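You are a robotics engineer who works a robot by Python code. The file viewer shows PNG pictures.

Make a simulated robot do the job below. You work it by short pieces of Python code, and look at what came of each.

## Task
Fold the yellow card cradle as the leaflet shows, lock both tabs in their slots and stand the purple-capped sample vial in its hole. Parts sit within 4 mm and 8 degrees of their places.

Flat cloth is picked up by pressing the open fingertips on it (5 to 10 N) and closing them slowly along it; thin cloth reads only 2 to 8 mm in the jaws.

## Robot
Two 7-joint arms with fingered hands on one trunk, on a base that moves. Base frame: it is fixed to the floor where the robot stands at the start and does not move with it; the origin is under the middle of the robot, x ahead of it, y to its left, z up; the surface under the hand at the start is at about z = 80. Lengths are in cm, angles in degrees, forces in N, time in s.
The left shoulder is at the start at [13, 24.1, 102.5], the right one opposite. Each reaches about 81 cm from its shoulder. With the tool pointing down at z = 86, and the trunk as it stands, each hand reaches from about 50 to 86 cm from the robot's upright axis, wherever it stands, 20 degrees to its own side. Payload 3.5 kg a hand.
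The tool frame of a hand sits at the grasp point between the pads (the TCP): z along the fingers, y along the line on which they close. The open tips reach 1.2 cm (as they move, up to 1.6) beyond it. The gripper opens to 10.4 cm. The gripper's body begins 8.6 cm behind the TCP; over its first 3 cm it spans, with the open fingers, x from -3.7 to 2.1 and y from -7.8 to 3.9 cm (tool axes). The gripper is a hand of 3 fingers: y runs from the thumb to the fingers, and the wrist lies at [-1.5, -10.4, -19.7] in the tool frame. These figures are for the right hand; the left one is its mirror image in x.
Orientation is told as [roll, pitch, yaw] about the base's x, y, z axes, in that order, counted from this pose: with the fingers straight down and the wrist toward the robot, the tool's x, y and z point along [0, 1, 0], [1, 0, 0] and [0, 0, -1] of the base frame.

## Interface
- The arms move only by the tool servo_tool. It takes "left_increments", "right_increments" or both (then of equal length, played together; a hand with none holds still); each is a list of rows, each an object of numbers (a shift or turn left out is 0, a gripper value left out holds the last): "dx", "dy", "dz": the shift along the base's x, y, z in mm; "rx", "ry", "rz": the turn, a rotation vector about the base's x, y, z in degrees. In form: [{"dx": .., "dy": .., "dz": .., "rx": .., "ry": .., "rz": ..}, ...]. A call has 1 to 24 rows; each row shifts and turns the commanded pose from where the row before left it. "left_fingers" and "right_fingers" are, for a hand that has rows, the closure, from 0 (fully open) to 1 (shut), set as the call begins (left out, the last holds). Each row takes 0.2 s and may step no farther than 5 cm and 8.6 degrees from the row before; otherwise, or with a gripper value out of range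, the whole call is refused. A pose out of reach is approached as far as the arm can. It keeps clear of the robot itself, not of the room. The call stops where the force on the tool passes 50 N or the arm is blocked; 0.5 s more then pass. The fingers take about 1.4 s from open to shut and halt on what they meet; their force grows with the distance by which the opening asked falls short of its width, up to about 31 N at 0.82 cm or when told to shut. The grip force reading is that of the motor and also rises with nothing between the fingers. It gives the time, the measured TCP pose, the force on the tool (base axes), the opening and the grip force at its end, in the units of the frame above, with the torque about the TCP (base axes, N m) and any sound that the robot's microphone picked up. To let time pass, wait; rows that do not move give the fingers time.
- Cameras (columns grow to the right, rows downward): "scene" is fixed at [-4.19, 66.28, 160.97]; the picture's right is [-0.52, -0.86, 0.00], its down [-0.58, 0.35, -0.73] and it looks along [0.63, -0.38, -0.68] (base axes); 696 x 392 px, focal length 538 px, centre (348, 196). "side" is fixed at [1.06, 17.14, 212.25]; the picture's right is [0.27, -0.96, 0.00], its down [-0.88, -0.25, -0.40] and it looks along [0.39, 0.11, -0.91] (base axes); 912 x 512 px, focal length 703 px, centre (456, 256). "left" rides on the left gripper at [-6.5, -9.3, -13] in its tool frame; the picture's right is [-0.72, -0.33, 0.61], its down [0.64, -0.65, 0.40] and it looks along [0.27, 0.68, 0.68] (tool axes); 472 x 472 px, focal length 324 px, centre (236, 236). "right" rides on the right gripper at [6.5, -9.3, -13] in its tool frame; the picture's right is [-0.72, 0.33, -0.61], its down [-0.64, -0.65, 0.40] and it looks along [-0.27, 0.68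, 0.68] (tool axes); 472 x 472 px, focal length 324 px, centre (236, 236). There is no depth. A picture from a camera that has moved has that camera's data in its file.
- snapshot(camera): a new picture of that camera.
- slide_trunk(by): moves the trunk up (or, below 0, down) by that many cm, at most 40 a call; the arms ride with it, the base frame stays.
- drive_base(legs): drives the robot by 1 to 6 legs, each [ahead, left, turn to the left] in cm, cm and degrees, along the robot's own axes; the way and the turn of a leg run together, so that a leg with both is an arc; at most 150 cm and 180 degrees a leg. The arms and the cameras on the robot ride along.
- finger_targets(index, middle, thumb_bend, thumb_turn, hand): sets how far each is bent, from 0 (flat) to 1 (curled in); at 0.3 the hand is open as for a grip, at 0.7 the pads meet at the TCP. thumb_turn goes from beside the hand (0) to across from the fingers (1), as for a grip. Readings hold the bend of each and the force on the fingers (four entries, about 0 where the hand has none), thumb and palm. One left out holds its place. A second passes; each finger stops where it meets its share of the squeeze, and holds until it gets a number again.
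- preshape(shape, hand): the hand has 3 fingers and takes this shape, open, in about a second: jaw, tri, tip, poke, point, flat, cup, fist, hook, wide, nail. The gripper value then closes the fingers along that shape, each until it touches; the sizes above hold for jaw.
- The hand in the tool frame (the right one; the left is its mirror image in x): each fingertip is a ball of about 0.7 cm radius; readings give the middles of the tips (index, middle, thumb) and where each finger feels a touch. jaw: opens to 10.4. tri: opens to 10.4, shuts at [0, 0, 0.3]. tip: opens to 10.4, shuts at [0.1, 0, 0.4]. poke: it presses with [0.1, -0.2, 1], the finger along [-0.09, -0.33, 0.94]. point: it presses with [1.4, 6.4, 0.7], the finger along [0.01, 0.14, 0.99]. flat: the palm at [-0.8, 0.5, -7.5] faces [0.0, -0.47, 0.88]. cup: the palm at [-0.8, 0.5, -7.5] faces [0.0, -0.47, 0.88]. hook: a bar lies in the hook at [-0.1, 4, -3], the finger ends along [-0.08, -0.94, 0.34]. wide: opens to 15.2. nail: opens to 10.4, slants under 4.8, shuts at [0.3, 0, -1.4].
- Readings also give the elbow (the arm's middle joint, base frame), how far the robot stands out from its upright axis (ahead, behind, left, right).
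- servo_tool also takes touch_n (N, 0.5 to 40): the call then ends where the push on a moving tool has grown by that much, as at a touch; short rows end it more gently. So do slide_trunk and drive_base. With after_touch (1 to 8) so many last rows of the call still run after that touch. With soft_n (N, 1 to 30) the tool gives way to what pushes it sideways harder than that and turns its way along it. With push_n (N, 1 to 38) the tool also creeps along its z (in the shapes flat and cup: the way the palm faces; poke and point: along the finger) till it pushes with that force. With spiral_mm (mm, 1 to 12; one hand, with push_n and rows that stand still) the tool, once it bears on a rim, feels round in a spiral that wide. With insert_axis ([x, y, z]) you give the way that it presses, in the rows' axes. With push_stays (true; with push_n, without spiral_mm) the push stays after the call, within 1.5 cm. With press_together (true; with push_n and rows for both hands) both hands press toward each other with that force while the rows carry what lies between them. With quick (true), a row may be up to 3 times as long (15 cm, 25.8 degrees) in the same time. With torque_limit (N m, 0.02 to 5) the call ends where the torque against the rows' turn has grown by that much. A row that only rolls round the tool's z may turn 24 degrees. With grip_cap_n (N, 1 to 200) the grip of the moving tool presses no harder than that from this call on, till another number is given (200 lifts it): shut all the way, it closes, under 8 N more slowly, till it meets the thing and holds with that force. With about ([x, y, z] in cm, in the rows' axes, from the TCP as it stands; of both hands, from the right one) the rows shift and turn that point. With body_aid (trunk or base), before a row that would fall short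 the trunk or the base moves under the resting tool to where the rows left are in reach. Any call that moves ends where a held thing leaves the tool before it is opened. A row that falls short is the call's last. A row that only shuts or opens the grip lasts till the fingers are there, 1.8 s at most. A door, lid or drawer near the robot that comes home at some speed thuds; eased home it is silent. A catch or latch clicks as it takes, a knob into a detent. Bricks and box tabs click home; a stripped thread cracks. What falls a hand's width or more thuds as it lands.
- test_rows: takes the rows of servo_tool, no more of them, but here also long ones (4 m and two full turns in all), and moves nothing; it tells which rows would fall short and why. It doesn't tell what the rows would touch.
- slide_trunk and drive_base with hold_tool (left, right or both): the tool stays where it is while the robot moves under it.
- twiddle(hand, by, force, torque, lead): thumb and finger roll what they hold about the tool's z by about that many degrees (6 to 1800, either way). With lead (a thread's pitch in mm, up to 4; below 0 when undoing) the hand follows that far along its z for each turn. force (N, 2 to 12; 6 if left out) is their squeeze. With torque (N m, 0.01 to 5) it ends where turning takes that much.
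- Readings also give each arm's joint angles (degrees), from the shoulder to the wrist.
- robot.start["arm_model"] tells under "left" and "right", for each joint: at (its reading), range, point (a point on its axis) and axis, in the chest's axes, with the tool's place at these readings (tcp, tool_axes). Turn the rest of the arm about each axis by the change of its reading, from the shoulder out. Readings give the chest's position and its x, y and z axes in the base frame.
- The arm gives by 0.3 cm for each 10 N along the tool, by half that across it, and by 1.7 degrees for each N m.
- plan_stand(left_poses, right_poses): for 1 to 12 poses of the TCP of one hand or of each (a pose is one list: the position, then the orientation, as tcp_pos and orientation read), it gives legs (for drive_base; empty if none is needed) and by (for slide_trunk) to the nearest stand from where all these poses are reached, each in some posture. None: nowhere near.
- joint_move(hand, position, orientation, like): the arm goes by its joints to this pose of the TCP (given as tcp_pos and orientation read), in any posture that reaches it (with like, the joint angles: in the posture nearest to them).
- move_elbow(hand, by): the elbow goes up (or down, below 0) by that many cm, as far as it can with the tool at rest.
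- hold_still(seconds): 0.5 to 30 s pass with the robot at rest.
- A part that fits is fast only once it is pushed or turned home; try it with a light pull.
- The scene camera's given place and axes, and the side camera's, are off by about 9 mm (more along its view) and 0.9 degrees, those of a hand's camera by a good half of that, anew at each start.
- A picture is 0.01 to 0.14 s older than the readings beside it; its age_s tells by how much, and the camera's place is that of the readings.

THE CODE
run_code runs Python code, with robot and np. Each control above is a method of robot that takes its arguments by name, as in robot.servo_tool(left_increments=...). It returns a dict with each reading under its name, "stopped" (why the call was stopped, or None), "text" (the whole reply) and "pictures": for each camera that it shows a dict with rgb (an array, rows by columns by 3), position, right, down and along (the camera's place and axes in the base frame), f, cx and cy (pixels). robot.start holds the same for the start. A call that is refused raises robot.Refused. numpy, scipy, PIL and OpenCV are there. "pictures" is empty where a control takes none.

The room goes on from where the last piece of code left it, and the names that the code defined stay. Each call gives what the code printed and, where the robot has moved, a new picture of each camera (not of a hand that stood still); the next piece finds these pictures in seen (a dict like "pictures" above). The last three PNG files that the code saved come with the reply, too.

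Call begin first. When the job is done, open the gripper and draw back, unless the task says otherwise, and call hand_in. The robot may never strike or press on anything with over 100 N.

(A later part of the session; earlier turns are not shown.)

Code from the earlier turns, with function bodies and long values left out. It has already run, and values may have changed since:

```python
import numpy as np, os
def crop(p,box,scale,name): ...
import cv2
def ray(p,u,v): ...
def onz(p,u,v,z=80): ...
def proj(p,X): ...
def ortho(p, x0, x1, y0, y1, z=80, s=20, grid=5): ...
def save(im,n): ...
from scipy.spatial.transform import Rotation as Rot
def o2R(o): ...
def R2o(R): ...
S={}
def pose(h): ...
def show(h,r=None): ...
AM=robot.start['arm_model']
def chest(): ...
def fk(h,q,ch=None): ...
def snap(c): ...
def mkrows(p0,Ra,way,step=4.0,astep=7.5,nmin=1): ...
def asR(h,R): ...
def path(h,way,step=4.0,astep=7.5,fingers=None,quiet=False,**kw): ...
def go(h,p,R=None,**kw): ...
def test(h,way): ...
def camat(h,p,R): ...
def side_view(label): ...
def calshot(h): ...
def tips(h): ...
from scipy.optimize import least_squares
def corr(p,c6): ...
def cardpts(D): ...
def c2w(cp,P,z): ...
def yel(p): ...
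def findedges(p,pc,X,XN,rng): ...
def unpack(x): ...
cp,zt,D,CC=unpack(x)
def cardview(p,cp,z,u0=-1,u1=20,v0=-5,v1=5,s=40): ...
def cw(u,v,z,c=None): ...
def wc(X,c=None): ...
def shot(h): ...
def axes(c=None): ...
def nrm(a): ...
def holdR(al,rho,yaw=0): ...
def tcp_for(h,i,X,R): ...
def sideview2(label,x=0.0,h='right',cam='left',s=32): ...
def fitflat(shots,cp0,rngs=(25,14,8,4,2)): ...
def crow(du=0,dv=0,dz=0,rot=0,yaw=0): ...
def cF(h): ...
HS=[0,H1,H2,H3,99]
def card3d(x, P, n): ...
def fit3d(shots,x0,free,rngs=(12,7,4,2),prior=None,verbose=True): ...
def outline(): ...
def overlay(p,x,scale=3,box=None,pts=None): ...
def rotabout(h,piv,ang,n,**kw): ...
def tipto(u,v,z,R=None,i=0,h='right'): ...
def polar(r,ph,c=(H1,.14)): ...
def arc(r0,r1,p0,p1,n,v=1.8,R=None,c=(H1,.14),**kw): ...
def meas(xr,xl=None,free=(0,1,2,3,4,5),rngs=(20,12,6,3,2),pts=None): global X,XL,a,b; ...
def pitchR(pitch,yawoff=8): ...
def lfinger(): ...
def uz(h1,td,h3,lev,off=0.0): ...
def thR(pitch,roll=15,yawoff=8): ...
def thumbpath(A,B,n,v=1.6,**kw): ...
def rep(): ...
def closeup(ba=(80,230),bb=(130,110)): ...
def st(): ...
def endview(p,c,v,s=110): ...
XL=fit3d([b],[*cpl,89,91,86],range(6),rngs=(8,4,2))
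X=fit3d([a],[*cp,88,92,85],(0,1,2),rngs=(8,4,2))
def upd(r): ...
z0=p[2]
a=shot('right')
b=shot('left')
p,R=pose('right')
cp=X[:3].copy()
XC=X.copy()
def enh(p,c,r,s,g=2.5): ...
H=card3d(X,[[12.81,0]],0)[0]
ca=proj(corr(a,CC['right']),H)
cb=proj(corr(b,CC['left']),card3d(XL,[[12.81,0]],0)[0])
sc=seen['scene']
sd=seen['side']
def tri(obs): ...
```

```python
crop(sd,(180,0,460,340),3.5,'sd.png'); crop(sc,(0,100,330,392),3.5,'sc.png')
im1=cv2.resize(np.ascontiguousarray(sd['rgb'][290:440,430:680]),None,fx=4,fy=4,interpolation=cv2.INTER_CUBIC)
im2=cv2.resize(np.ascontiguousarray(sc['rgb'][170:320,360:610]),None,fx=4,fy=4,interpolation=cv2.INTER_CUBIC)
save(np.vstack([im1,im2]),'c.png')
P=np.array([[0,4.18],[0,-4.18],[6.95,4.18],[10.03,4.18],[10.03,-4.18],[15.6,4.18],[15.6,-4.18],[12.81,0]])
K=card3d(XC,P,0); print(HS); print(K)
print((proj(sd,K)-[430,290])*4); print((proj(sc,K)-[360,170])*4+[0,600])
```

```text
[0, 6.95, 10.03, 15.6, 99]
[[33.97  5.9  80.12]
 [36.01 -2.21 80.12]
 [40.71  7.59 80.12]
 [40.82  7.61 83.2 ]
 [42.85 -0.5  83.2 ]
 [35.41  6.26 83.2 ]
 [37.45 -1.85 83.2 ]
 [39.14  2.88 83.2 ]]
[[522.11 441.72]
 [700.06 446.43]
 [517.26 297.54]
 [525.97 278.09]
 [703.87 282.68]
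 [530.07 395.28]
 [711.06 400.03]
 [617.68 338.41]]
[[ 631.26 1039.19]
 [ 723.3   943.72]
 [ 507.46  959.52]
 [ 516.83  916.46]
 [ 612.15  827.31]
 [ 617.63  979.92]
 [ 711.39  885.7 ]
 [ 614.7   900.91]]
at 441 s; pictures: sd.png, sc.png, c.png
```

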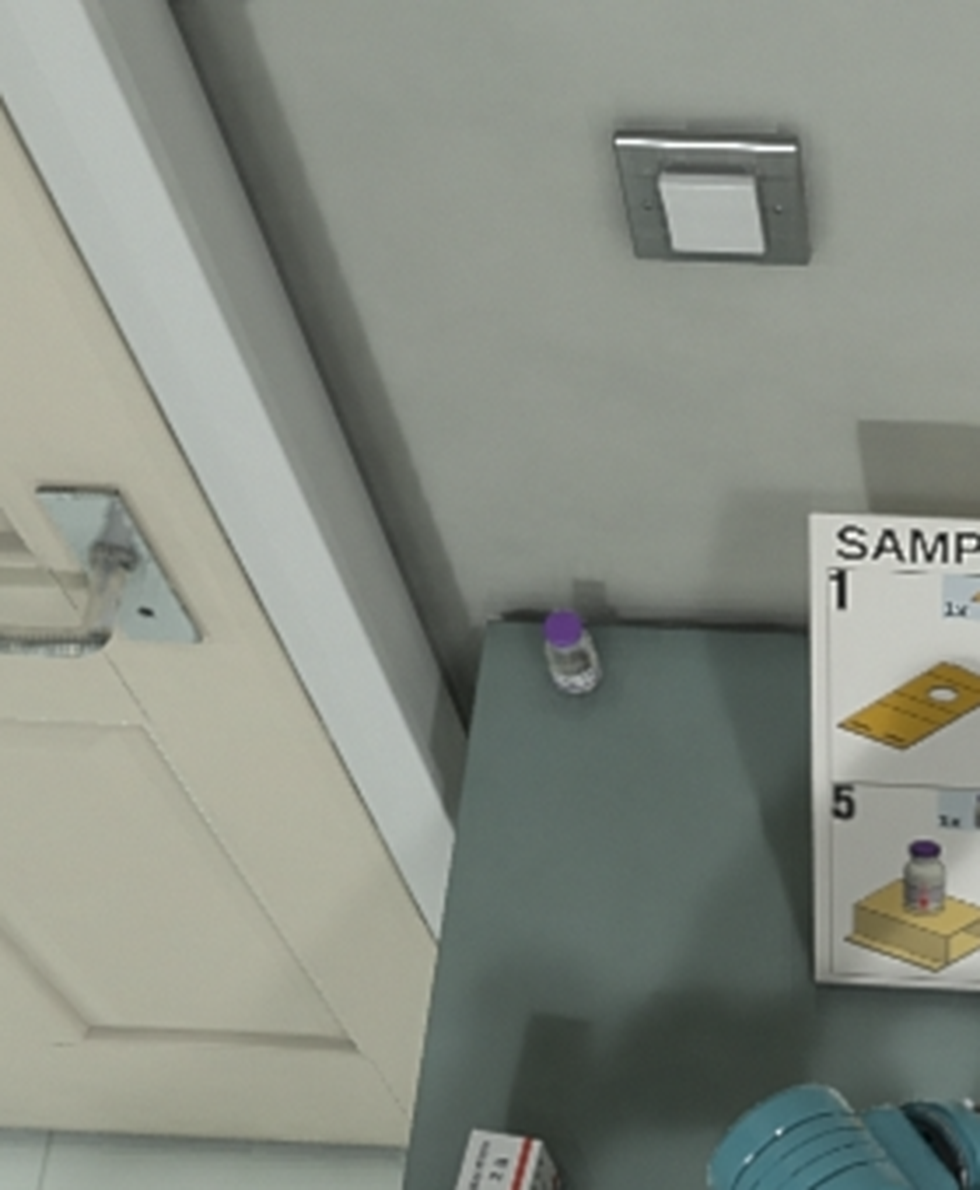

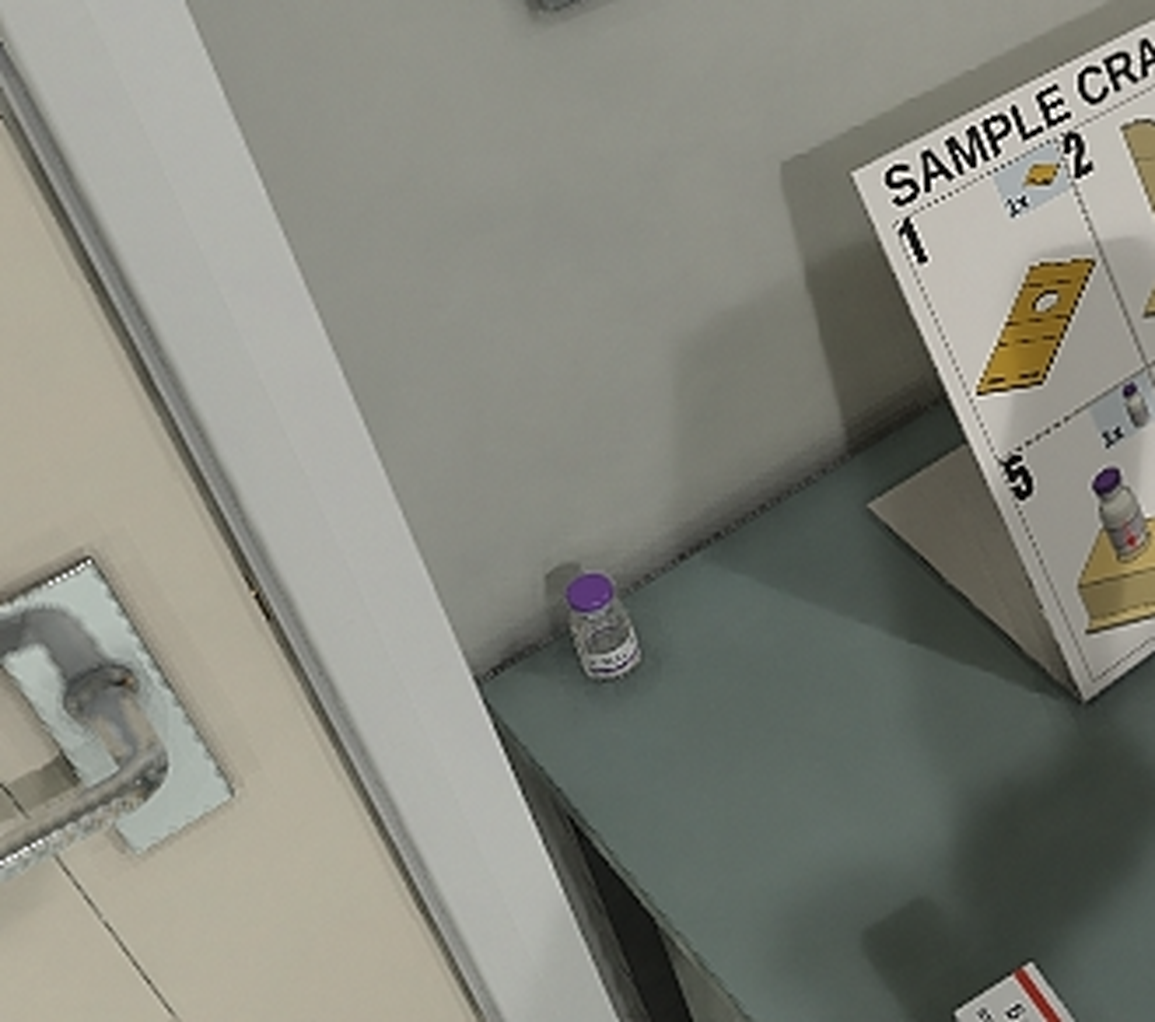

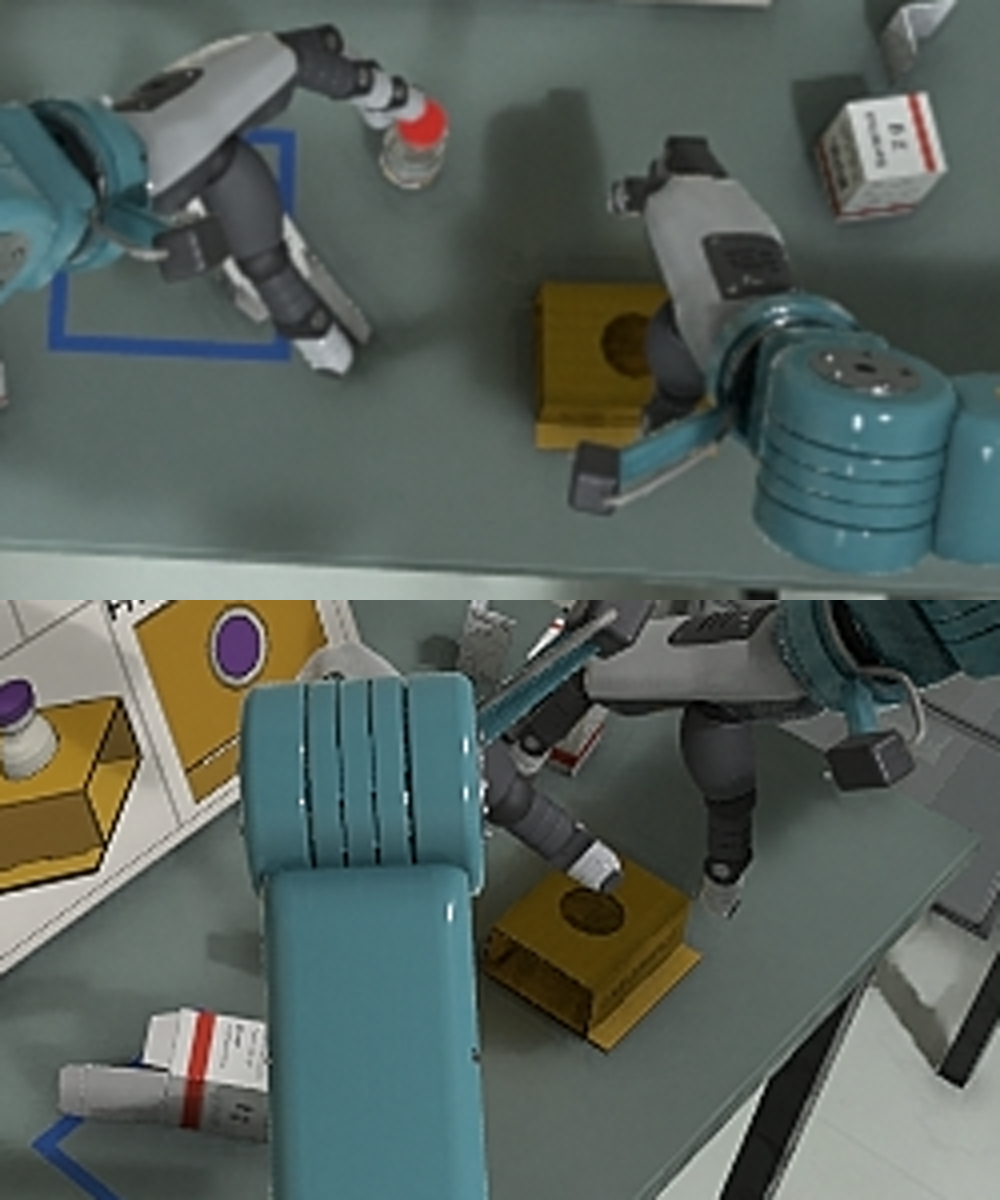

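```python
def s1(u,v): return np.array([430+u/4,290+v/4])
def c1(u,v): return np.array([360+u/4,170+(v-600)/4])
def s2(u,v): return np.array([180+u/3.5,v/3.5])
def c2(u,v): return np.array([u/3.5,100+v/3.5])
tl=tips('left')
known=[('sd',K[0],s1(537,446)),('sd',K[3],s1(542,283)),('sd',K[5],s1(544,402)),('sd',K[7],s1(634,344)),('sd',tl[2],s1(330,353)),
('sc',K[0],c1(606,1051)),('sc',K[1],c1(701,953)),('sc',K[3],c1(492,926)),('sc',K[5],c1(594,991)),('sc',K[6],c1(689,896)),('sc',K[7],c1(592,911)),('sc',tl[2],c1(600,869))]
com={'cap':(s2(563,627),c2(590,592),None),'TL':(s2(810,514),c2(851,173),None),'TR':((650,158),(413.5,64),None),'BL':(s2(816,982),c2(1086,702),80.1),'BR':((623,291),(454,194),80.1),
'tab':(s2(487,620),c2(478,688),80),'sw1':(s2(613,132),(141,51),None),'sw2':(s2(810,263),(203.5,83.5),None),'pl1':(s2(117,489),c2(91,556),None),'pl2':(s2(203,641),c2(235,795),None),
'tape1':((709/1.6,512/1.6),(368.5,306),80),'tape2':((804/1.6,607/1.6),(458,307),80),'tabFR':((707,440),c1(978,840),80),'red':((535,320),(436.7,240),None)}
names=list(com)
P0=np.array([tri([(sd,com[n][0]),(sc,com[n][1])])[0] for n in names])
def fb(x):
    cs={'sd':corr(sd,x[:6]),'sc':corr(sc,x[6:12])}; P=x[12:].reshape(-1,3); o=[x[:12]/np.tile([.6,.6,.9,.6,.6,.6],2)]
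    for c,Xk,q in known: o.append((proj(cs[c],Xk)-q)/.6)
    for n,p in zip(names,P):
        o.append((proj(cs['sd'],p)-com[n][0])/.6); o.append((proj(cs['sc'],p)-com[n][1])/.6)
        if com[n][2]: o.append([(p[2]-com[n][2])/.1])
    return np.concatenate(o)
s=least_squares(fb,np.r_[np.zeros(12),P0.ravel()],loss='soft_l1'); print(s.x[:12],np.abs(s.fun).max(),np.median(np.abs(s.fun)))
CC['side']=s.x[:6]; CC['scene']=s.x[6:12]; PP=dict(zip(names,s.x[12:].reshape(-1,3)))
d=PP['BL']-PP['BR']; print(np.degrees(np.arctan2(-d[0],d[1])))
sdc=corr(sd,CC['side']); scc=corr(sc,CC['scene'])
cn=[onz(sdc,*q) for q in [(319.5,177),(686,193),(284,417),(707,440)]]; print(cn)
d=cn[0]-cn[1]; print(np.degrees(np.arctan2(-d[0],d[1]))); d=cn[2]-cn[3]; print(np.degrees(np.arctan2(-d[0],d[1])))
TY=12.7; TF=np.array([0,0,TY])
for n in names: print(n,PP[n],wc(PP[n],TF))
# door frame edges: vertical lines
def vline(obs):
    A=[];B=[]
    for p,q in obs:
        o,d=ray(p,*q); n=np.array([-d[1],d[0]]); n/=np.linalg.norm(n); A.append(n);B.append(n@o[:2])
    return np.r_[np.linalg.lstsq(np.array(A),np.array(B),rcond=None)[0],80]
for nm,obs in {'frame front right':[(sdc,s2(100,0)),(sdc,s2(450,830)),(scc,c2(185,0)),(scc,c2(480,690))]}.items(): print(nm,wc(vline(obs),TF))
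```

```text
[ 0.44 -0.2   0.16 -0.04 -0.5  -0.2   0.87 -0.14  0.51  0.11  0.2  -0.22] 2.4757816853270738 0.28550072512319485
12.738725389101639
[array([67.16, 67.27, 80.  ]), array([84.75, -9.48, 80.  ]), array([16.87, 55.56, 80.  ]), array([ 34.3 , -20.86,  80.  ])]
12.909453615675117
12.846808043743486
cap [65.03 60.63 85.68] [76.76 44.85  5.68]
TL [ 64.26  43.74 106.42] [72.31 28.54 26.42]
TR [ 73.47   2.78 106.11] [ 72.29 -13.44  26.11]
BL [49.66 40.45 80.13] [57.33 28.54  0.13]
BR [58.94 -0.63 80.08] [ 57.36 -13.57   0.08]
tab [66.99 67.28 79.99] [80.14 50.9  -0.01]
sw1 [ 71.08  54.14 123.66] [81.24 37.19 43.66]
sw2 [ 72.85  45.85 114.95] [81.15 28.71 34.95]
pl1 [ 55.18  77.05 108.13] [70.77 63.03 28.13]
pl2 [55.09 77.1  93.02] [70.69 63.1  13.02]
tape1 [43.31 32.04 80.05] [49.29 21.73  0.05]
tape2 [34.93 18.08 80.  ] [38.05  9.96 -0.  ]
tabFR [ 34.34 -20.78  79.95] [ 28.93 -27.82  -0.05]
red [46.23 14.96 85.53] [48.39  4.43  5.53]
frame front right [69.88 52.84  0.  ]
at 441 s; pictures: none, as the robot has not moved
```

```python
TY=12.8; TF=np.array([0,0,TY])
VP=wc(PP['cap'],TF); print(VP)
WALL=VP[0]+4.4; FR_A=VP[0]-6.9; FR_B=VP[1]+7.9; EB=VP[1]-16.3
def seg(p,q,r1,r2=None,n=6):
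    r2=r1 if r2 is None else r2
    return [np.r_[np.array(p)+(np.array(q)-np.array(p))*t,r1+(r2-r1)*t] for t in np.linspace(0,1,n)]
def handmodel(h,w=4.0):
    y=w/2+.7; ym=3.2+0.55*(y-0.7)+.3
    L={}
    L['index']=seg((1.3,2.8,-7.8),(1.0,ym,-3.6),1.1)+seg((1.0,ym,-3.6),(.6,y,.35),1.0,.75)
    L['middle']=seg((-1.7,2.8,-7.8),(-1.4,ym,-3.6),1.1)+seg((-1.4,ym,-3.6),(-1.1,y,.35),1.0,.75)
    L['thumb']=seg((0,-3.5,-10.5),(0,-ym-.3,-4.5),1.9,1.3)+seg((0,-ym-.3,-4.5),(0,-y,.3),1.2,.8)
    L['palm']=seg((-.8,1.5,-9),(-1.2,-6,-15.5),2.9,3.4)
    L['flange']=seg((-1.5,-6.5,-16.3),(-1.5,-8,-17.6),4.0,4.0,2)
    L['wrist']=[np.array([-1.5,-10.4,-19.7,5.5])]
    L['cam']=seg((6.5,-9.3,-13),(0,-8.5,-16),2.2,1.5)
    out={}
    for k,v in L.items():
        v=np.array(v)
        if h=='left': v[:,0]*=-1
        out[k]=v
    return out
def boxd(P,lo,hi):
    d=np.maximum(np.array(lo)-P,P-np.array(hi)); return np.linalg.norm(np.maximum(d,0),axis=1)+np.minimum(d.max(1),0)
EA=np.array([[57.3+15*t,b_,26.4*t] for t in np.linspace(0,1,25) for b_ in np.linspace(-13.5,28.5,43)])
def room(P):
    # P world points -> distances
    T=wc(P,TF)
    return {'wall':WALL-T[:,0],'frame':boxd(T,[FR_A,FR_B,-100],[200,300,200]),'easel':np.linalg.norm(T[:,None]-EA[None],axis=2).min(1),
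            'switch':boxd(T,[WALL-2,28.5,34.5],[200,37.5,44]),'handle':boxd(T,[63,62,18],[72,80,29])}
def clear(h,p,R,w=4.0,top=3):
    res=[]
    for k,v in handmodel(h,w).items():
        for n,d in room(p+v[:,:3]@R.T).items(): res.append((round(float((d-v[:,3]).min()),1),k,n))
    return sorted(res)[:top]
def vR(psi,lean=0,pitch=0):
    # psi: yaw from wall normal; lean about tool y (horizontal), pitch about tool x
    R=o2R([0,0,TY+psi]); return R@Rot.from_euler('y',lean,degrees=True).as_matrix()@Rot.from_euler('x',pitch,degrees=True).as_matrix()
pv=np.r_[PP['cap'][:2],85.2]
for h in('left','right'):
    for psi in(-90,-75,-60,-45,-30,0,30,45,60,75,90):
        for lean in (0,10,20,30):
            R=vR(psi,lean); R2=vR(psi,-lean)
            ea=np.array([np.cos(np.radians(TY)),np.sin(np.radians(TY)),0])
            l=lean
            if R2[:,2]@ea>R[:,2]@ea: R=R2;l=-lean
            c=clear(h,pv,R)
            if c[0][0]>0.2: print(h,psi,l,c)
```

```text
[76.84 44.72  5.68]
left -60 30 [(1.0, 'wrist', 'frame'), (1.3, 'middle', 'wall'), (1.9, 'flange', 'frame')]
left -45 30 [(0.5, 'middle', 'wall'), (1.9, 'index', 'wall'), (3.1, 'palm', 'wall')]
left 45 -20 [(0.3, 'index', 'wall'), (1.2, 'palm', 'frame'), (1.7, 'middle', 'frame')]
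left 45 -30 [(0.3, 'palm', 'frame'), (0.7, 'index', 'wall'), (1.0, 'middle', 'frame')]
left 60 -10 [(0.7, 'index', 'wall'), (1.8, 'middle', 'frame'), (2.5, 'palm', 'frame')]
left 60 -20 [(1.3, 'index', 'wall'), (1.5, 'middle', 'frame'), (1.8, 'palm', 'frame')]
left 60 -30 [(1.1, 'palm', 'frame'), (1.3, 'middle', 'frame'), (1.7, 'index', 'wall')]
left 75 -10 [(0.6, 'cam', 'wall'), (1.8, 'index', 'wall'), (1.8, 'middle', 'frame')]
left 75 -20 [(1.7, 'middle', 'frame'), (2.3, 'index', 'frame'), (2.3, 'index', 'wall')]
left 75 -30 [(1.6, 'middle', 'frame'), (2.1, 'index', 'frame'), (2.2, 'palm', 'frame')]
left 90 -20 [(0.5, 'cam', 'wall'), (0.5, 'wrist', 'easel'), (2.2, 'index', 'frame')]
left 90 -30 [(1.2, 'wrist', 'easel'), (2.2, 'index', 'frame'), (2.2, 'middle', 'frame')]
right 45 -30 [(0.5, 'middle', 'wall'), (1.2, 'palm', 'frame'), (1.3, 'index', 'frame')]
right 60 -10 [(0.3, 'middle', 'wall'), (1.4, 'palm', 'wall'), (2.0, 'index', 'frame')]
right 60 -20 [(0.9, 'middle', 'wall'), (1.7, 'index', 'frame'), (2.5, 'palm', 'frame')]
right 60 -30 [(1.3, 'middle', 'wall'), (1.5, 'index', 'frame'), (1.8, 'palm', 'frame')]
right 75 -10 [(1.2, 'wrist', 'easel'), (1.4, 'middle', 'wall'), (1.9, 'index', 'frame')]
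right 75 -20 [(1.8, 'index', 'frame'), (1.8, 'middle', 'wall'), (2.3, 'wrist', 'easel')]
right 75 -30 [(1.7, 'index', 'frame'), (1.9, 'middle', 'wall'), (2.2, 'middle', 'frame')]
right 90 -10 [(0.8, 'wrist', 'wall'), (1.1, 'wrist', 'easel'), (1.8, 'flange', 'wall')]
right 90 -20 [(0.3, 'wrist', 'easel'), (2.2, 'index', 'frame'), (2.2, 'middle', 'frame')]
right 90 -30 [(0.6, 'wrist', 'easel'), (2.2, 'index', 'frame'), (2.2, 'middle', 'frame')]
at 441 s; pictures: none, as the robot has not moved
```

```python
RV=vR(68,-15); print(R2o(RV),clear('left',pv,RV,top=6))
Hc=card3d(XC,[[12.81,0]],0)[0]
ea=np.array([np.cos(np.radians(TY)),np.sin(np.radians(TY)),0]); eb=np.cross([0,0,1],ea)
RP=vR(0,-15)
print(robot.plan_stand(left_poses=[[*map(float,pv),*map(float,R2o(RV))]])['text'])
print(robot.plan_stand(left_poses=[[*map(float,pv),*map(float,R2o(RV))],[*map(float,pv+[0,0,8]),*map(float,R2o(RV))],[float(Hc[0]),float(Hc[1]),85.5,*map(float,R2o(RP))]])['text'])
test('left',[(np.array([34,30,102]),o2R([0,0,10])),(np.array([30,36,102]),vR(68,0))])
test('left',[(np.array([34,30,102]),o2R([0,0,10])),(np.array([25,42,100]),o2R([0,45,40]))])
```

```text
[-15.    0.   80.8] [(1.5, 'index', 'wall'), (1.7, 'middle', 'frame'), (2.4, 'palm', 'frame'), (2.5, 'index', 'frame'), (3.0, 'cam', 'wall'), (3.5, 'middle', 'wall')]
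legs: [[30.0, 7.5, 0.0]]
by: 0.0
legs: [[22.5, 22.5, 0.0], [0.0, 0.0, -15.0]]
by: 0.0
every row is in reach
left fingertips at the last pose, as now bent (base frame): [[31.7, 41.6, 101.6], [30.0, 41.9, 101.6], [29.2, 30.1, 101.9]]
every row is in reach
left fingertips at the last pose, as now bent (base frame): [[28.6, 44.0, 95.6], [27.4, 45.3, 95.5], [21.9, 39.2, 104.1]]
at 444 s; pictures: scene, side
```

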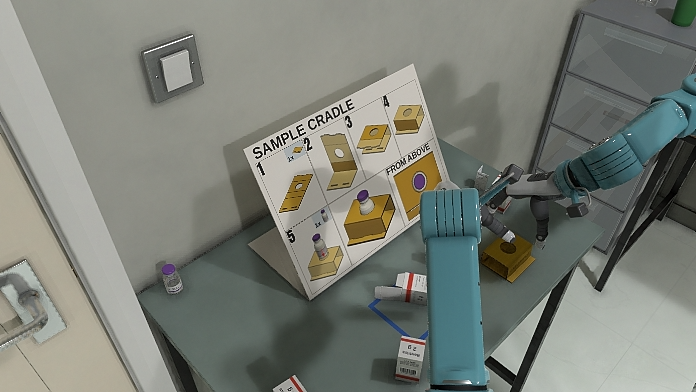

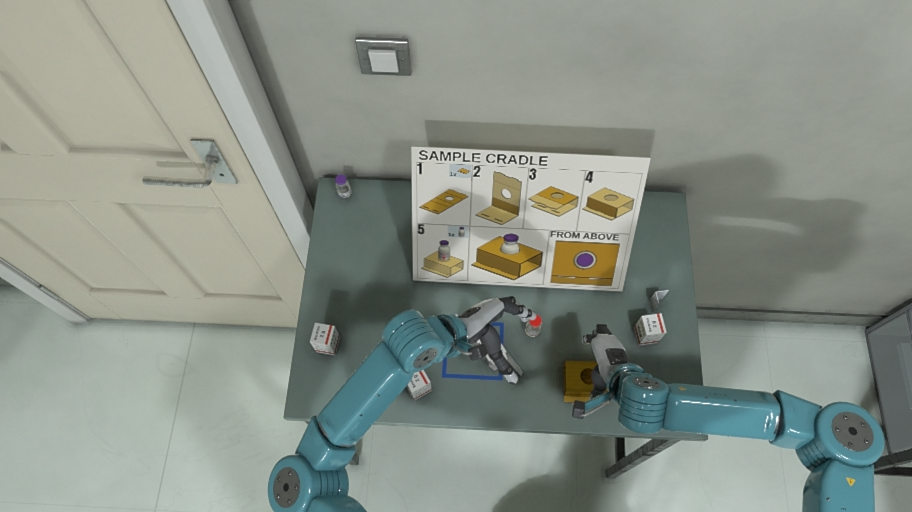

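```python
p,R=pose('right')
go('right',p+[0,0,10],R)
test('left',[(np.array([34,30,102]),o2R([0,0,10])),(np.array([14,42,102]),o2R([0,40,50]))])
path('left',[(np.array([34,30,102]),o2R([0,0,10])),(np.array([14,42,102]),o2R([0,40,50]))])
b=shot('left'); crop(b,(0,0,472,472),2,'b.png')
save(ortho(corr(b,CC['left']),-50,70,-30,110,z=0,s=7,grid=10),'o.png')
```

```text
right pos [38.97, 2.88, 99.03] ori [5.7, 0.3, 15.1] F [0.1, 0.1, 0.4] M [0.0, 0.02, 0.02] w 9.14 ff [0.0, 0.0, 0.1, 0.0, 0.0, 0.0] q [101.4, 20.2, -79.8, 108.4, 57.2, -90.9, 84.6] elb [32.31, -30.67, 113.62] stopped None
every row is in reach
left fingertips at the last pose, as now bent (base frame): [[17.4, 44.8, 97.9], [16.0, 45.9, 97.9], [11.2, 38.4, 105.7]]
left pos [14.27, 41.99, 102.07] ori [0.0, 40.1, 49.9] F [0.2, 0.1, 0.3] M [0.02, 0.01, 0.01] w 9.52 ff [0.0, 0.0, 0.0, 0.1, 0.0, 0.2] q [77.1, 83.6, -42.9, 105.8, 96.9, -114.5, 60.1] elb [-9.71, 47.87, 112.46] stopped None
at 451 s; pictures: scene, right, left, side, b.png, o.png
```

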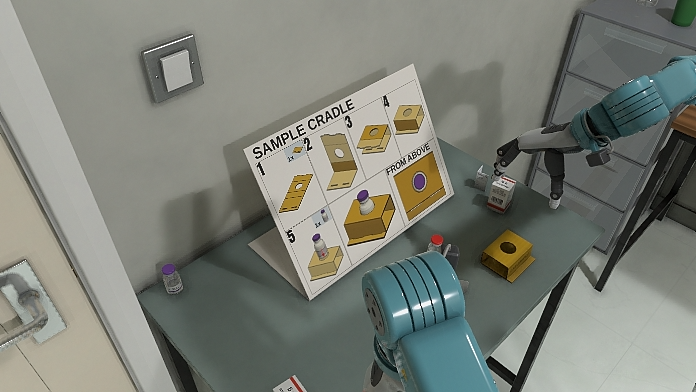

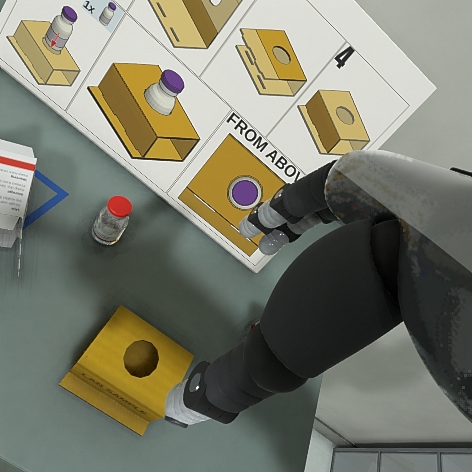

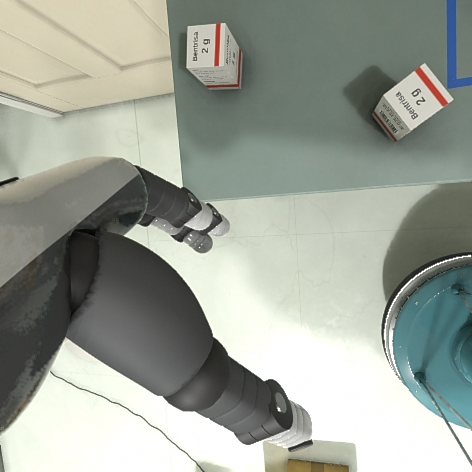

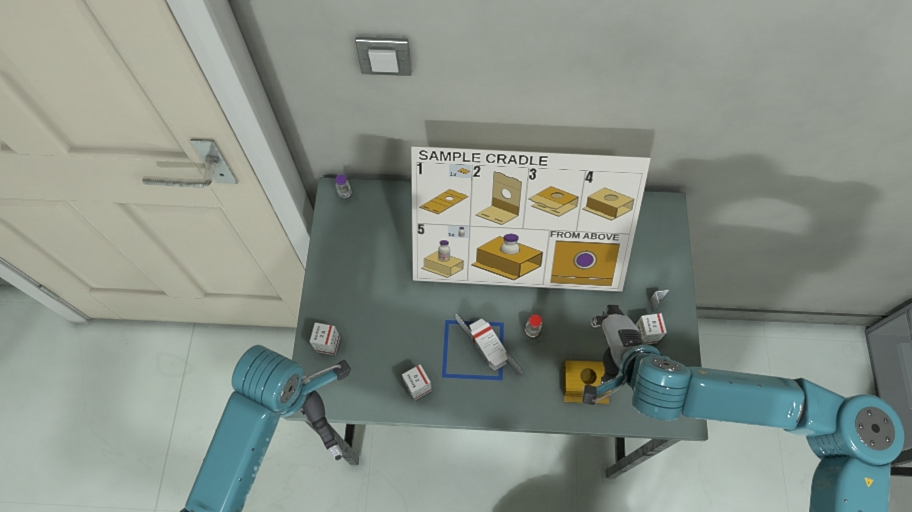

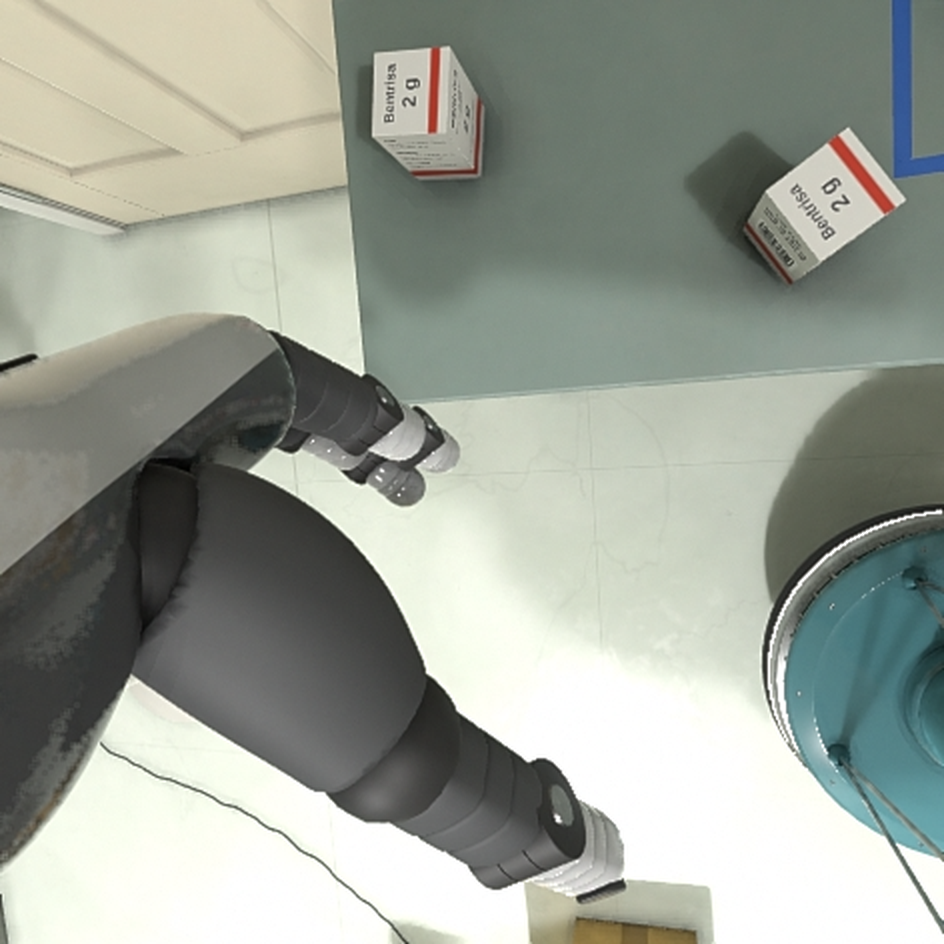

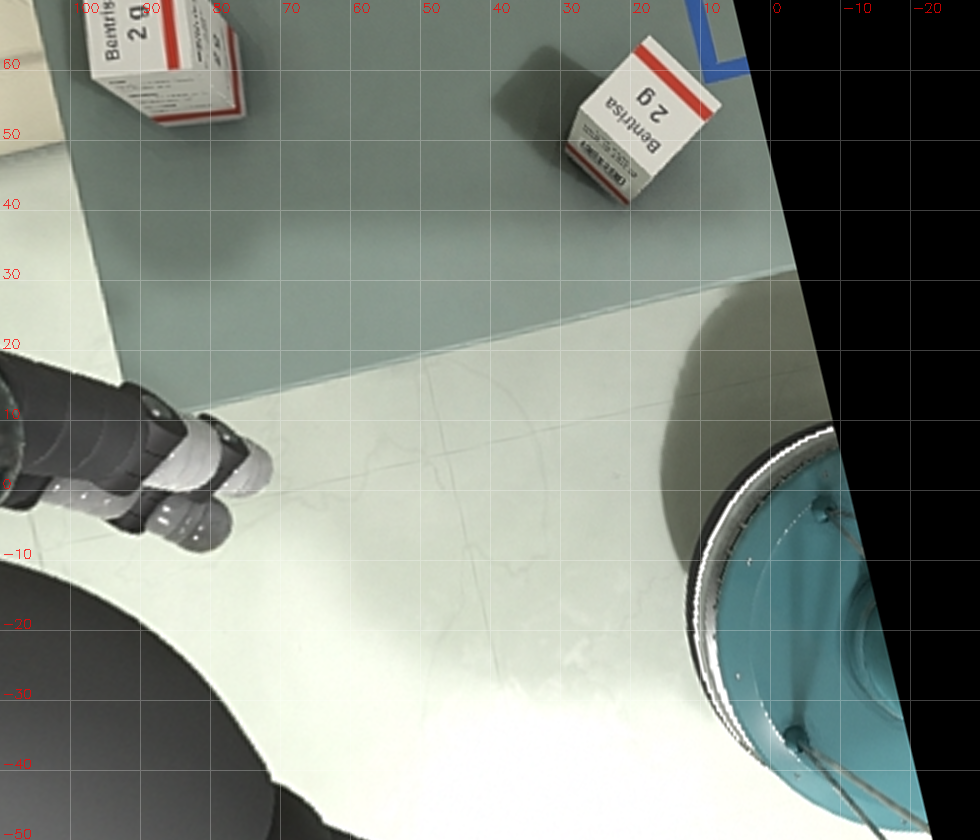

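```python
def tw(a_,b_,z): return c2w(TF,np.array([a_,b_]),80+z)
go('left',tw(27,27,22),vR(40,0))
p,R=pose('right')
go('right',tw(34,-16,21),R)
x,y,hd=S['robot x, y, heading']; cur=wc([x,y,0],TF); print(cur,hd)
da,db=3-cur[0],22-cur[1]
r=upd(robot.drive_base(legs=[[0,0,-25]])); print(S['robot x, y, heading'],r['stopped'])
x,y,hd=S['robot x, y, heading']; g=tw(3,22,0); d=wc(g,[x,y,hd]); print(d)
r=upd(robot.drive_base(legs=[[float(d[0]),float(d[1]),0]])); print(S['robot x, y, heading'],r['stopped'])
show('left');show('right'); print(wc(pose('left')[0],TF),wc(pose('right')[0],TF))
```

```text
left pos [20.17, 32.4, 101.95] ori [0.4, 0.1, 53.0] F [-0.4, 0.4, -0.6] M [-0.01, 0.02, 0.01] w 9.52 ff [0.0, 0.1, 0.1, 0.0, 0.1, 0.0] q [104.4, 70.7, -70.6, 142.5, 71.8, -114.9, 101.8] elb [-2.58, 47.12, 114.7] stopped None
right pos [36.77, -8.11, 100.94] ori [5.8, 0.0, 15.2] F [-0.4, -0.7, -1.2] M [-0.03, -0.02, -0.01] w 9.14 ff [0.1, 0.0, 0.1, 0.1, 0.1, 0.0] q [102.2, 41.5, -74.8, 128.4, 64.2, -92.4, 83.0] elb [29.86, -41.21, 114.01] stopped None
[-13.03  -4.64 -80.  ] 12.7
[-12.05, -8.23, -12.3] None
[ 3.4 31.8  0. ]
[-1.85, 21.92, -12.3] None
left pos [44.54, 44.91, 102.0] ori [0.4, 0.0, 27.7] F [0.5, 1.0, 0.5] M [0.0, 0.0, -0.01] w 9.52 ff [0.0, 0.0, 0.0, 0.1, 0.0, 0.0] q [104.7, 70.8, -70.2, 142.5, 72.3, -115.0, 101.6] elb [30.17, 67.84, 114.81] stopped None
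right pos [42.34, 1.2, 100.78] ori [5.7, 0.2, -10.2] F [-0.1, 0.8, -0.3] M [0.02, -0.01, -0.02] w 9.14 ff [0.0, 0.0, 0.0, 0.0, 0.0, 0.1] q [102.3, 41.4, -74.8, 128.2, 64.3, -92.5, 83.0] elb [21.92, -26.0, 114.11] stopped None
[53.38 33.93 22.  ] [41.55 -8.21 20.78]
at 460 s; pictures: scene, right, left, side
```

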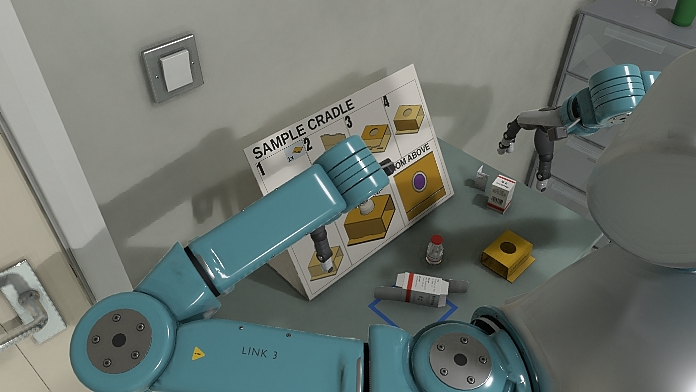

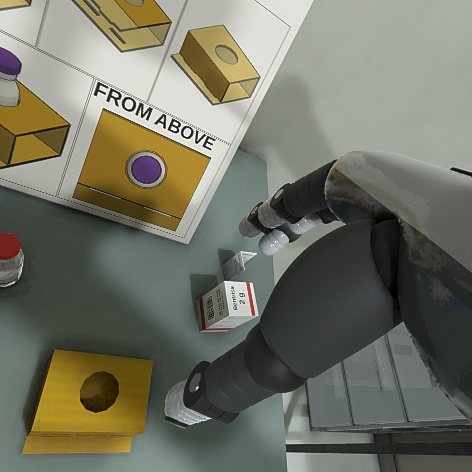

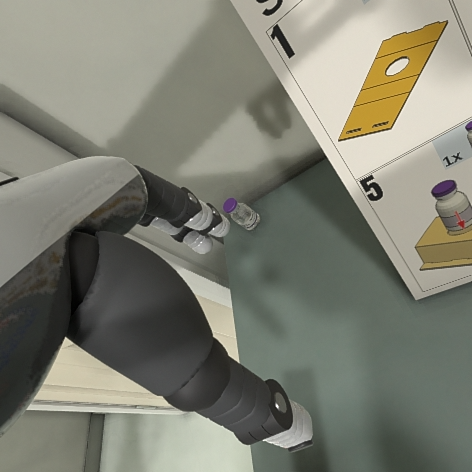

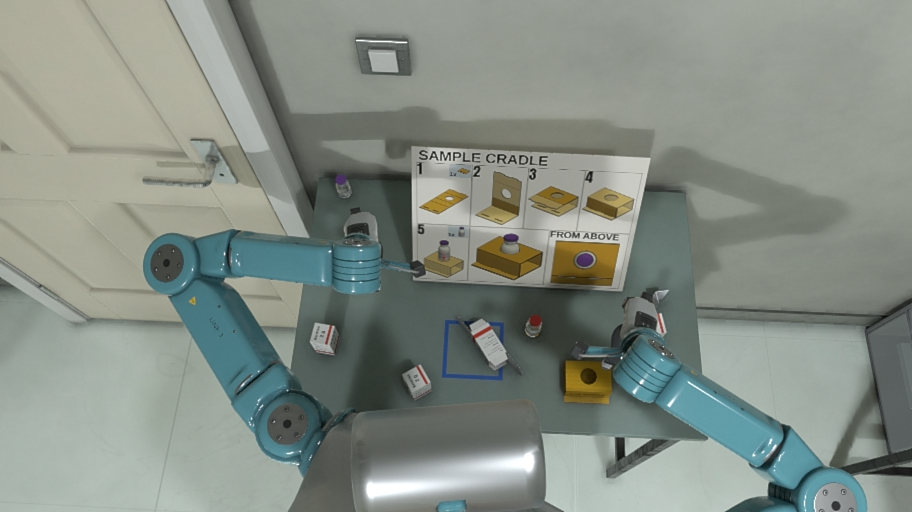

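```python
a=shot('right'); b=shot('left'); V0=b
X=fit3d([a],[*cp,88,92,85],(0,1,2),rngs=(12,6,3,2)); print(XC)
print(proj(corr(b,CC['left']),PP['cap']),proj(corr(b,CC['left']),PP['BL']))
print(S['chest position'],S['chest axes'])
RG={h:np.array(AM[h]['range'],float) for h in AM}
def ik(h,p,R,q0,ch=None,w=1e-3):
    def f(q):
        pp,RR,_,_=fk(h,q,ch); return np.r_[pp-p,np.degrees(Rot.from_matrix(RR@R.T).as_rotvec())*.3,(q-q0)*w]
    s=least_squares(f,np.clip(q0,RG[h][:,0]+.01,RG[h][:,1]-.01),bounds=(RG[h][:,0],RG[h][:,1])); return s.x,np.linalg.norm(s.fun[:6])
def armclear(h,q):
    _,_,pts,_=fk(h,q); out=[]
    for nm,v in (('fore',np.array(seg(pts[3],pts[5],6,4.5,10))),('upper',np.array(seg(pts[1],pts[3],6,6,8)))):
        for n,d in room(v[:,:3]).items(): out.append((round(float((d-v[:,3]).min()),1),nm,n))
    return sorted(out)[:2]
q0=np.array(S['left_joint angles'])
for d3 in (-30,-15,0,15,30,45,60):
    q=q0.copy(); q[2]+=d3
    q,e=ik('left',pv,RV,q); print(q.round(0),round(e,2),wc(fk('left',q)[2][3],TF),armclear('left',q))
test('left',[(tw(62,42,14),vR(45,-10)),(tw(68,44.7,10),RV),(pv+[0,0,3],RV),(pv,RV)])
```

```text
fit3d [35.05  1.89 13.89 88.   92.   85.  ] 0.34 56
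[34.99  1.84 14.08 88.   92.   85.  ]
[227.68 205.44] [412.75 302.31]
[5.14, 20.68, 113.28] [[0.9582, -0.2105, -0.1938], [0.2145, 0.9767, -0.0003], [0.1893, -0.0413, 0.981]]
[ 96.  63. -99.  87.  49. -84. 130.] 0.0 [47.15 56.11 30.82] [(5.1, 'fore', 'easel'), (8.1, 'fore', 'frame')]
[ 90.  63. -91.  87.  46. -86. 128.] 0.0 [46.92 56.27 29.59] [(5.1, 'fore', 'easel'), (8.2, 'fore', 'frame')]
[ 84.  63. -83.  87.  43. -88. 126.] 0.0 [46.67 56.35 28.35] [(5.1, 'fore', 'easel'), (8.2, 'fore', 'frame')]
[ 78.  62. -74.  87.  41. -90. 123.] 0.0 [46.42 56.34 27.09] [(5.1, 'fore', 'easel'), (8.3, 'fore', 'frame')]
[ 72.  61. -66.  87.  37. -92. 121.] 0.0 [46.15 56.23 25.78] [(5.1, 'fore', 'easel'), (8.4, 'fore', 'frame')]
[ 67.  60. -58.  87.  34. -94. 118.] 0.0 [45.87 56.   24.43] [(5.1, 'fore', 'easel'), (8.5, 'fore', 'frame')]
[ 62.  58. -50.  87.  31. -96. 116.] 0.0 [45.58 55.66 23.06] [(5.1, 'fore', 'easel'), (8.6, 'fore', 'frame')]
every row is in reach
left fingertips at the last pose, as now bent (base frame): [[66.6, 66.3, 85.0], [65.0, 66.6, 84.5], [64.1, 54.8, 85.1]]
at 464 s; pictures: scene, side
```

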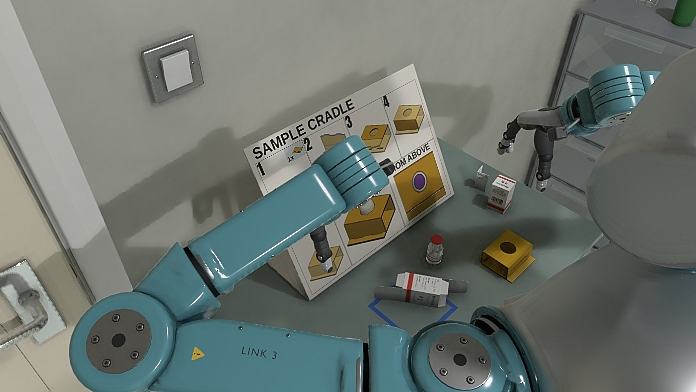

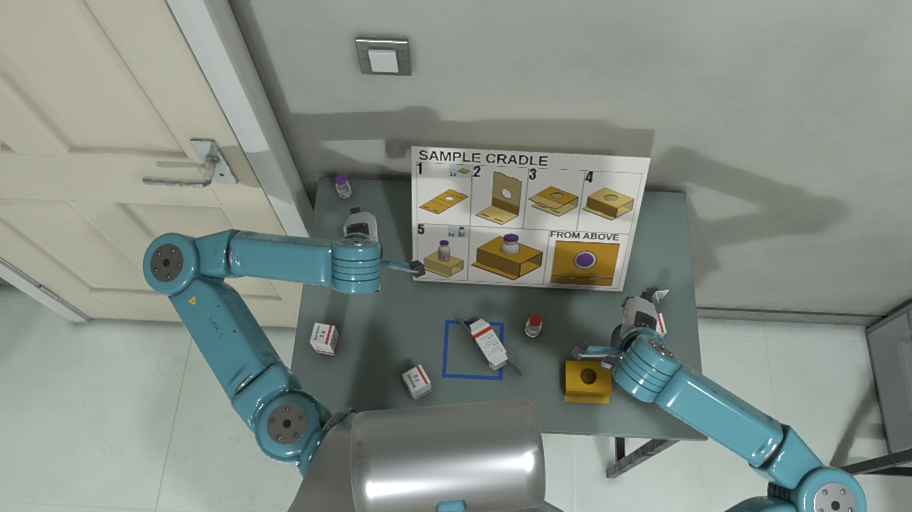

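```python
for shp in ('tri','jaw'):
    upd(robot.preshape(shape=shp,hand='left'))
    for f in (0.6,0.79):
        upd(robot.servo_tool(left_increments=[{}]*3,left_fingers=f,grip_cap_n=200)); upd(robot.hold_still(seconds=0.5))
        print(shp,f,S['left_width'],S['left_fingertips'],S['left_bend'])
upd(robot.servo_tool(left_increments=[{}]*3,left_fingers=0.6))
way=[(tw(60,42,14),vR(40,-10))]
print(clear('left',*way[0]))
path('left',way,touch_n=8)
V1=shot('left'); crop(V1,(0,0,472,472),2,'b.png')
```

```text
tri 0.6 4.11 [[-0.84, 2.8, 0.5], [0.85, 2.77, 0.5], [-0.06, -2.93, 0.32]] [0.54, 0.54, 0.54, 1.0]
tri 0.79 2.06 [[-0.78, 1.81, 0.42], [0.88, 1.89, 0.44], [-0.04, -1.89, 0.27]] [0.61, 0.61, 0.62, 1.0]
jaw 0.6 4.09 [[-0.6, 2.71, 0.38], [1.1, 2.82, 0.36], [0.0, -2.78, 0.39]] [0.55, 0.54, 0.53, 1.0]
jaw 0.79 2.08 [[-0.6, 1.8, 0.41], [1.18, 1.81, 0.42], [0.0, -1.93, 0.34]] [0.62, 0.62, 0.62, 1.0]
[(8.7, 'middle', 'frame'), (9.0, 'index', 'frame'), (10.1, 'palm', 'frame')]
left pos [49.15, 54.13, 94.0] ori [-10.0, -0.2, 52.9] F [-0.4, 1.0, 0.0] M [0.03, -0.03, -0.01] w 4.04 ff [0.1, 0.0, 0.1, 0.1, 0.0, 0.1] q [89.4, 86.7, -77.3, 136.0, 52.4, -98.0, 114.8] elb [23.14, 71.98, 112.72] stopped None
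at 484 s; pictures: scene, left, side, b.png
```

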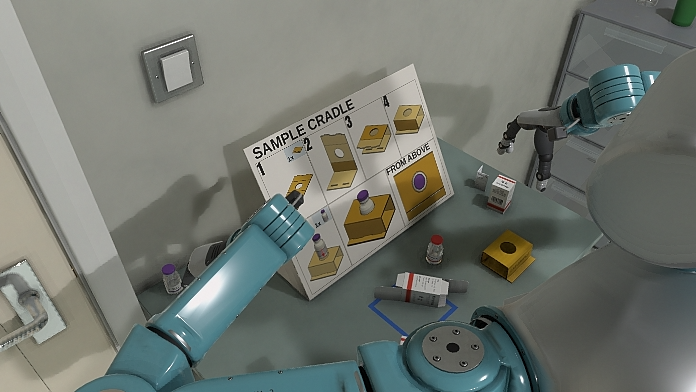

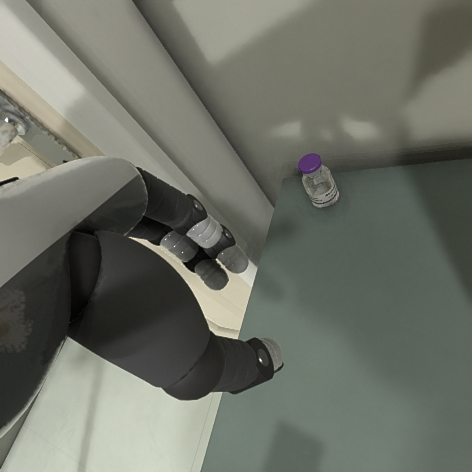

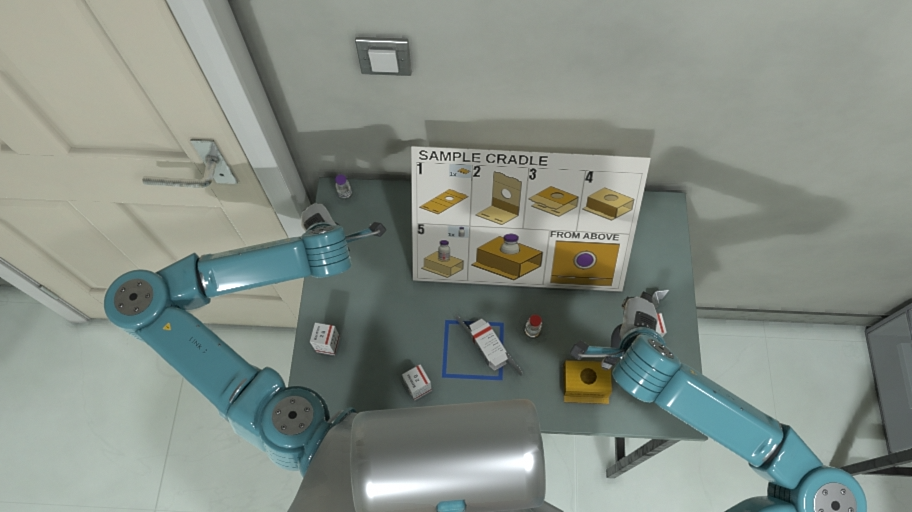

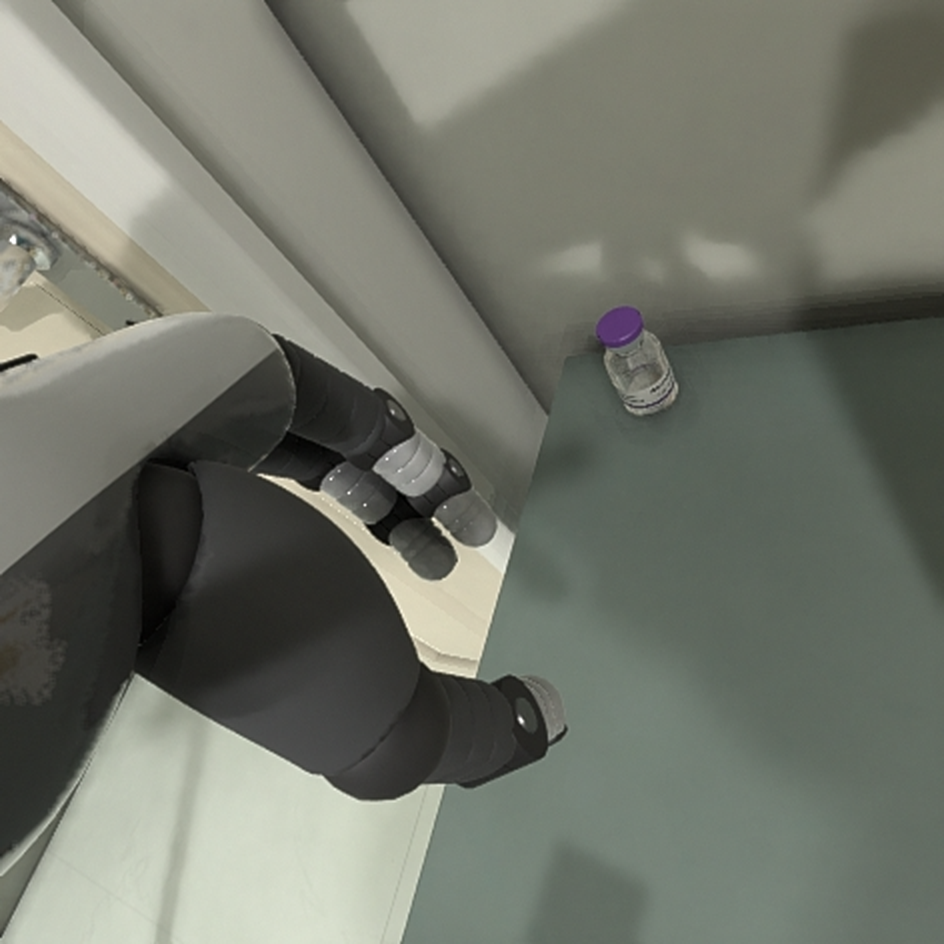

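```python
print('tips proj',proj(corr(V1,CC['left']),tips('left'))*2, proj(V1,tips('left'))*2)
upd(robot.preshape(shape='tri',hand='left'))
upd(robot.servo_tool(left_increments=[{}]*5,left_fingers=0.6))
way=[(tw(66,43.5,10),RV)]
print(clear('left',*way[0]))
path('left',way,step=2,astep=5,touch_n=8)
V2=shot('left'); V2['tips']=tips('left'); crop(V2,(0,0,472,472),2,'b.png')
print(proj(corr(V2,CC['left']),PP['cap'])*2,proj(corr(V2,CC['left']),tips('left'))*2)
```

```text
tips proj [[471.65 515.01]
 [432.77 549.9 ]
 [532.99 707.27]] [[476.32 516.16]
 [438.3  551.63]
 [541.4  704.56]]
[(4.2, 'index', 'frame'), (4.8, 'middle', 'frame'), (5.1, 'cam', 'easel')]
left pos [54.82, 57.19, 89.79] ori [-15.1, 0.3, 80.7] F [0.1, 0.0, 0.0] M [-0.01, 0.04, 0.0] w 4.05 ff [0.0, 0.0, 0.0, 0.0, 0.0, 0.1] q [86.4, 74.7, -81.9, 117.5, 48.2, -103.7, 137.7] elb [28.69, 69.02, 110.61] stopped None
[715.47 399.79] [[476.43 511.54]
 [434.77 547.08]
 [527.24 702.26]]
at 491 s; pictures: scene, left, side, b.png
```

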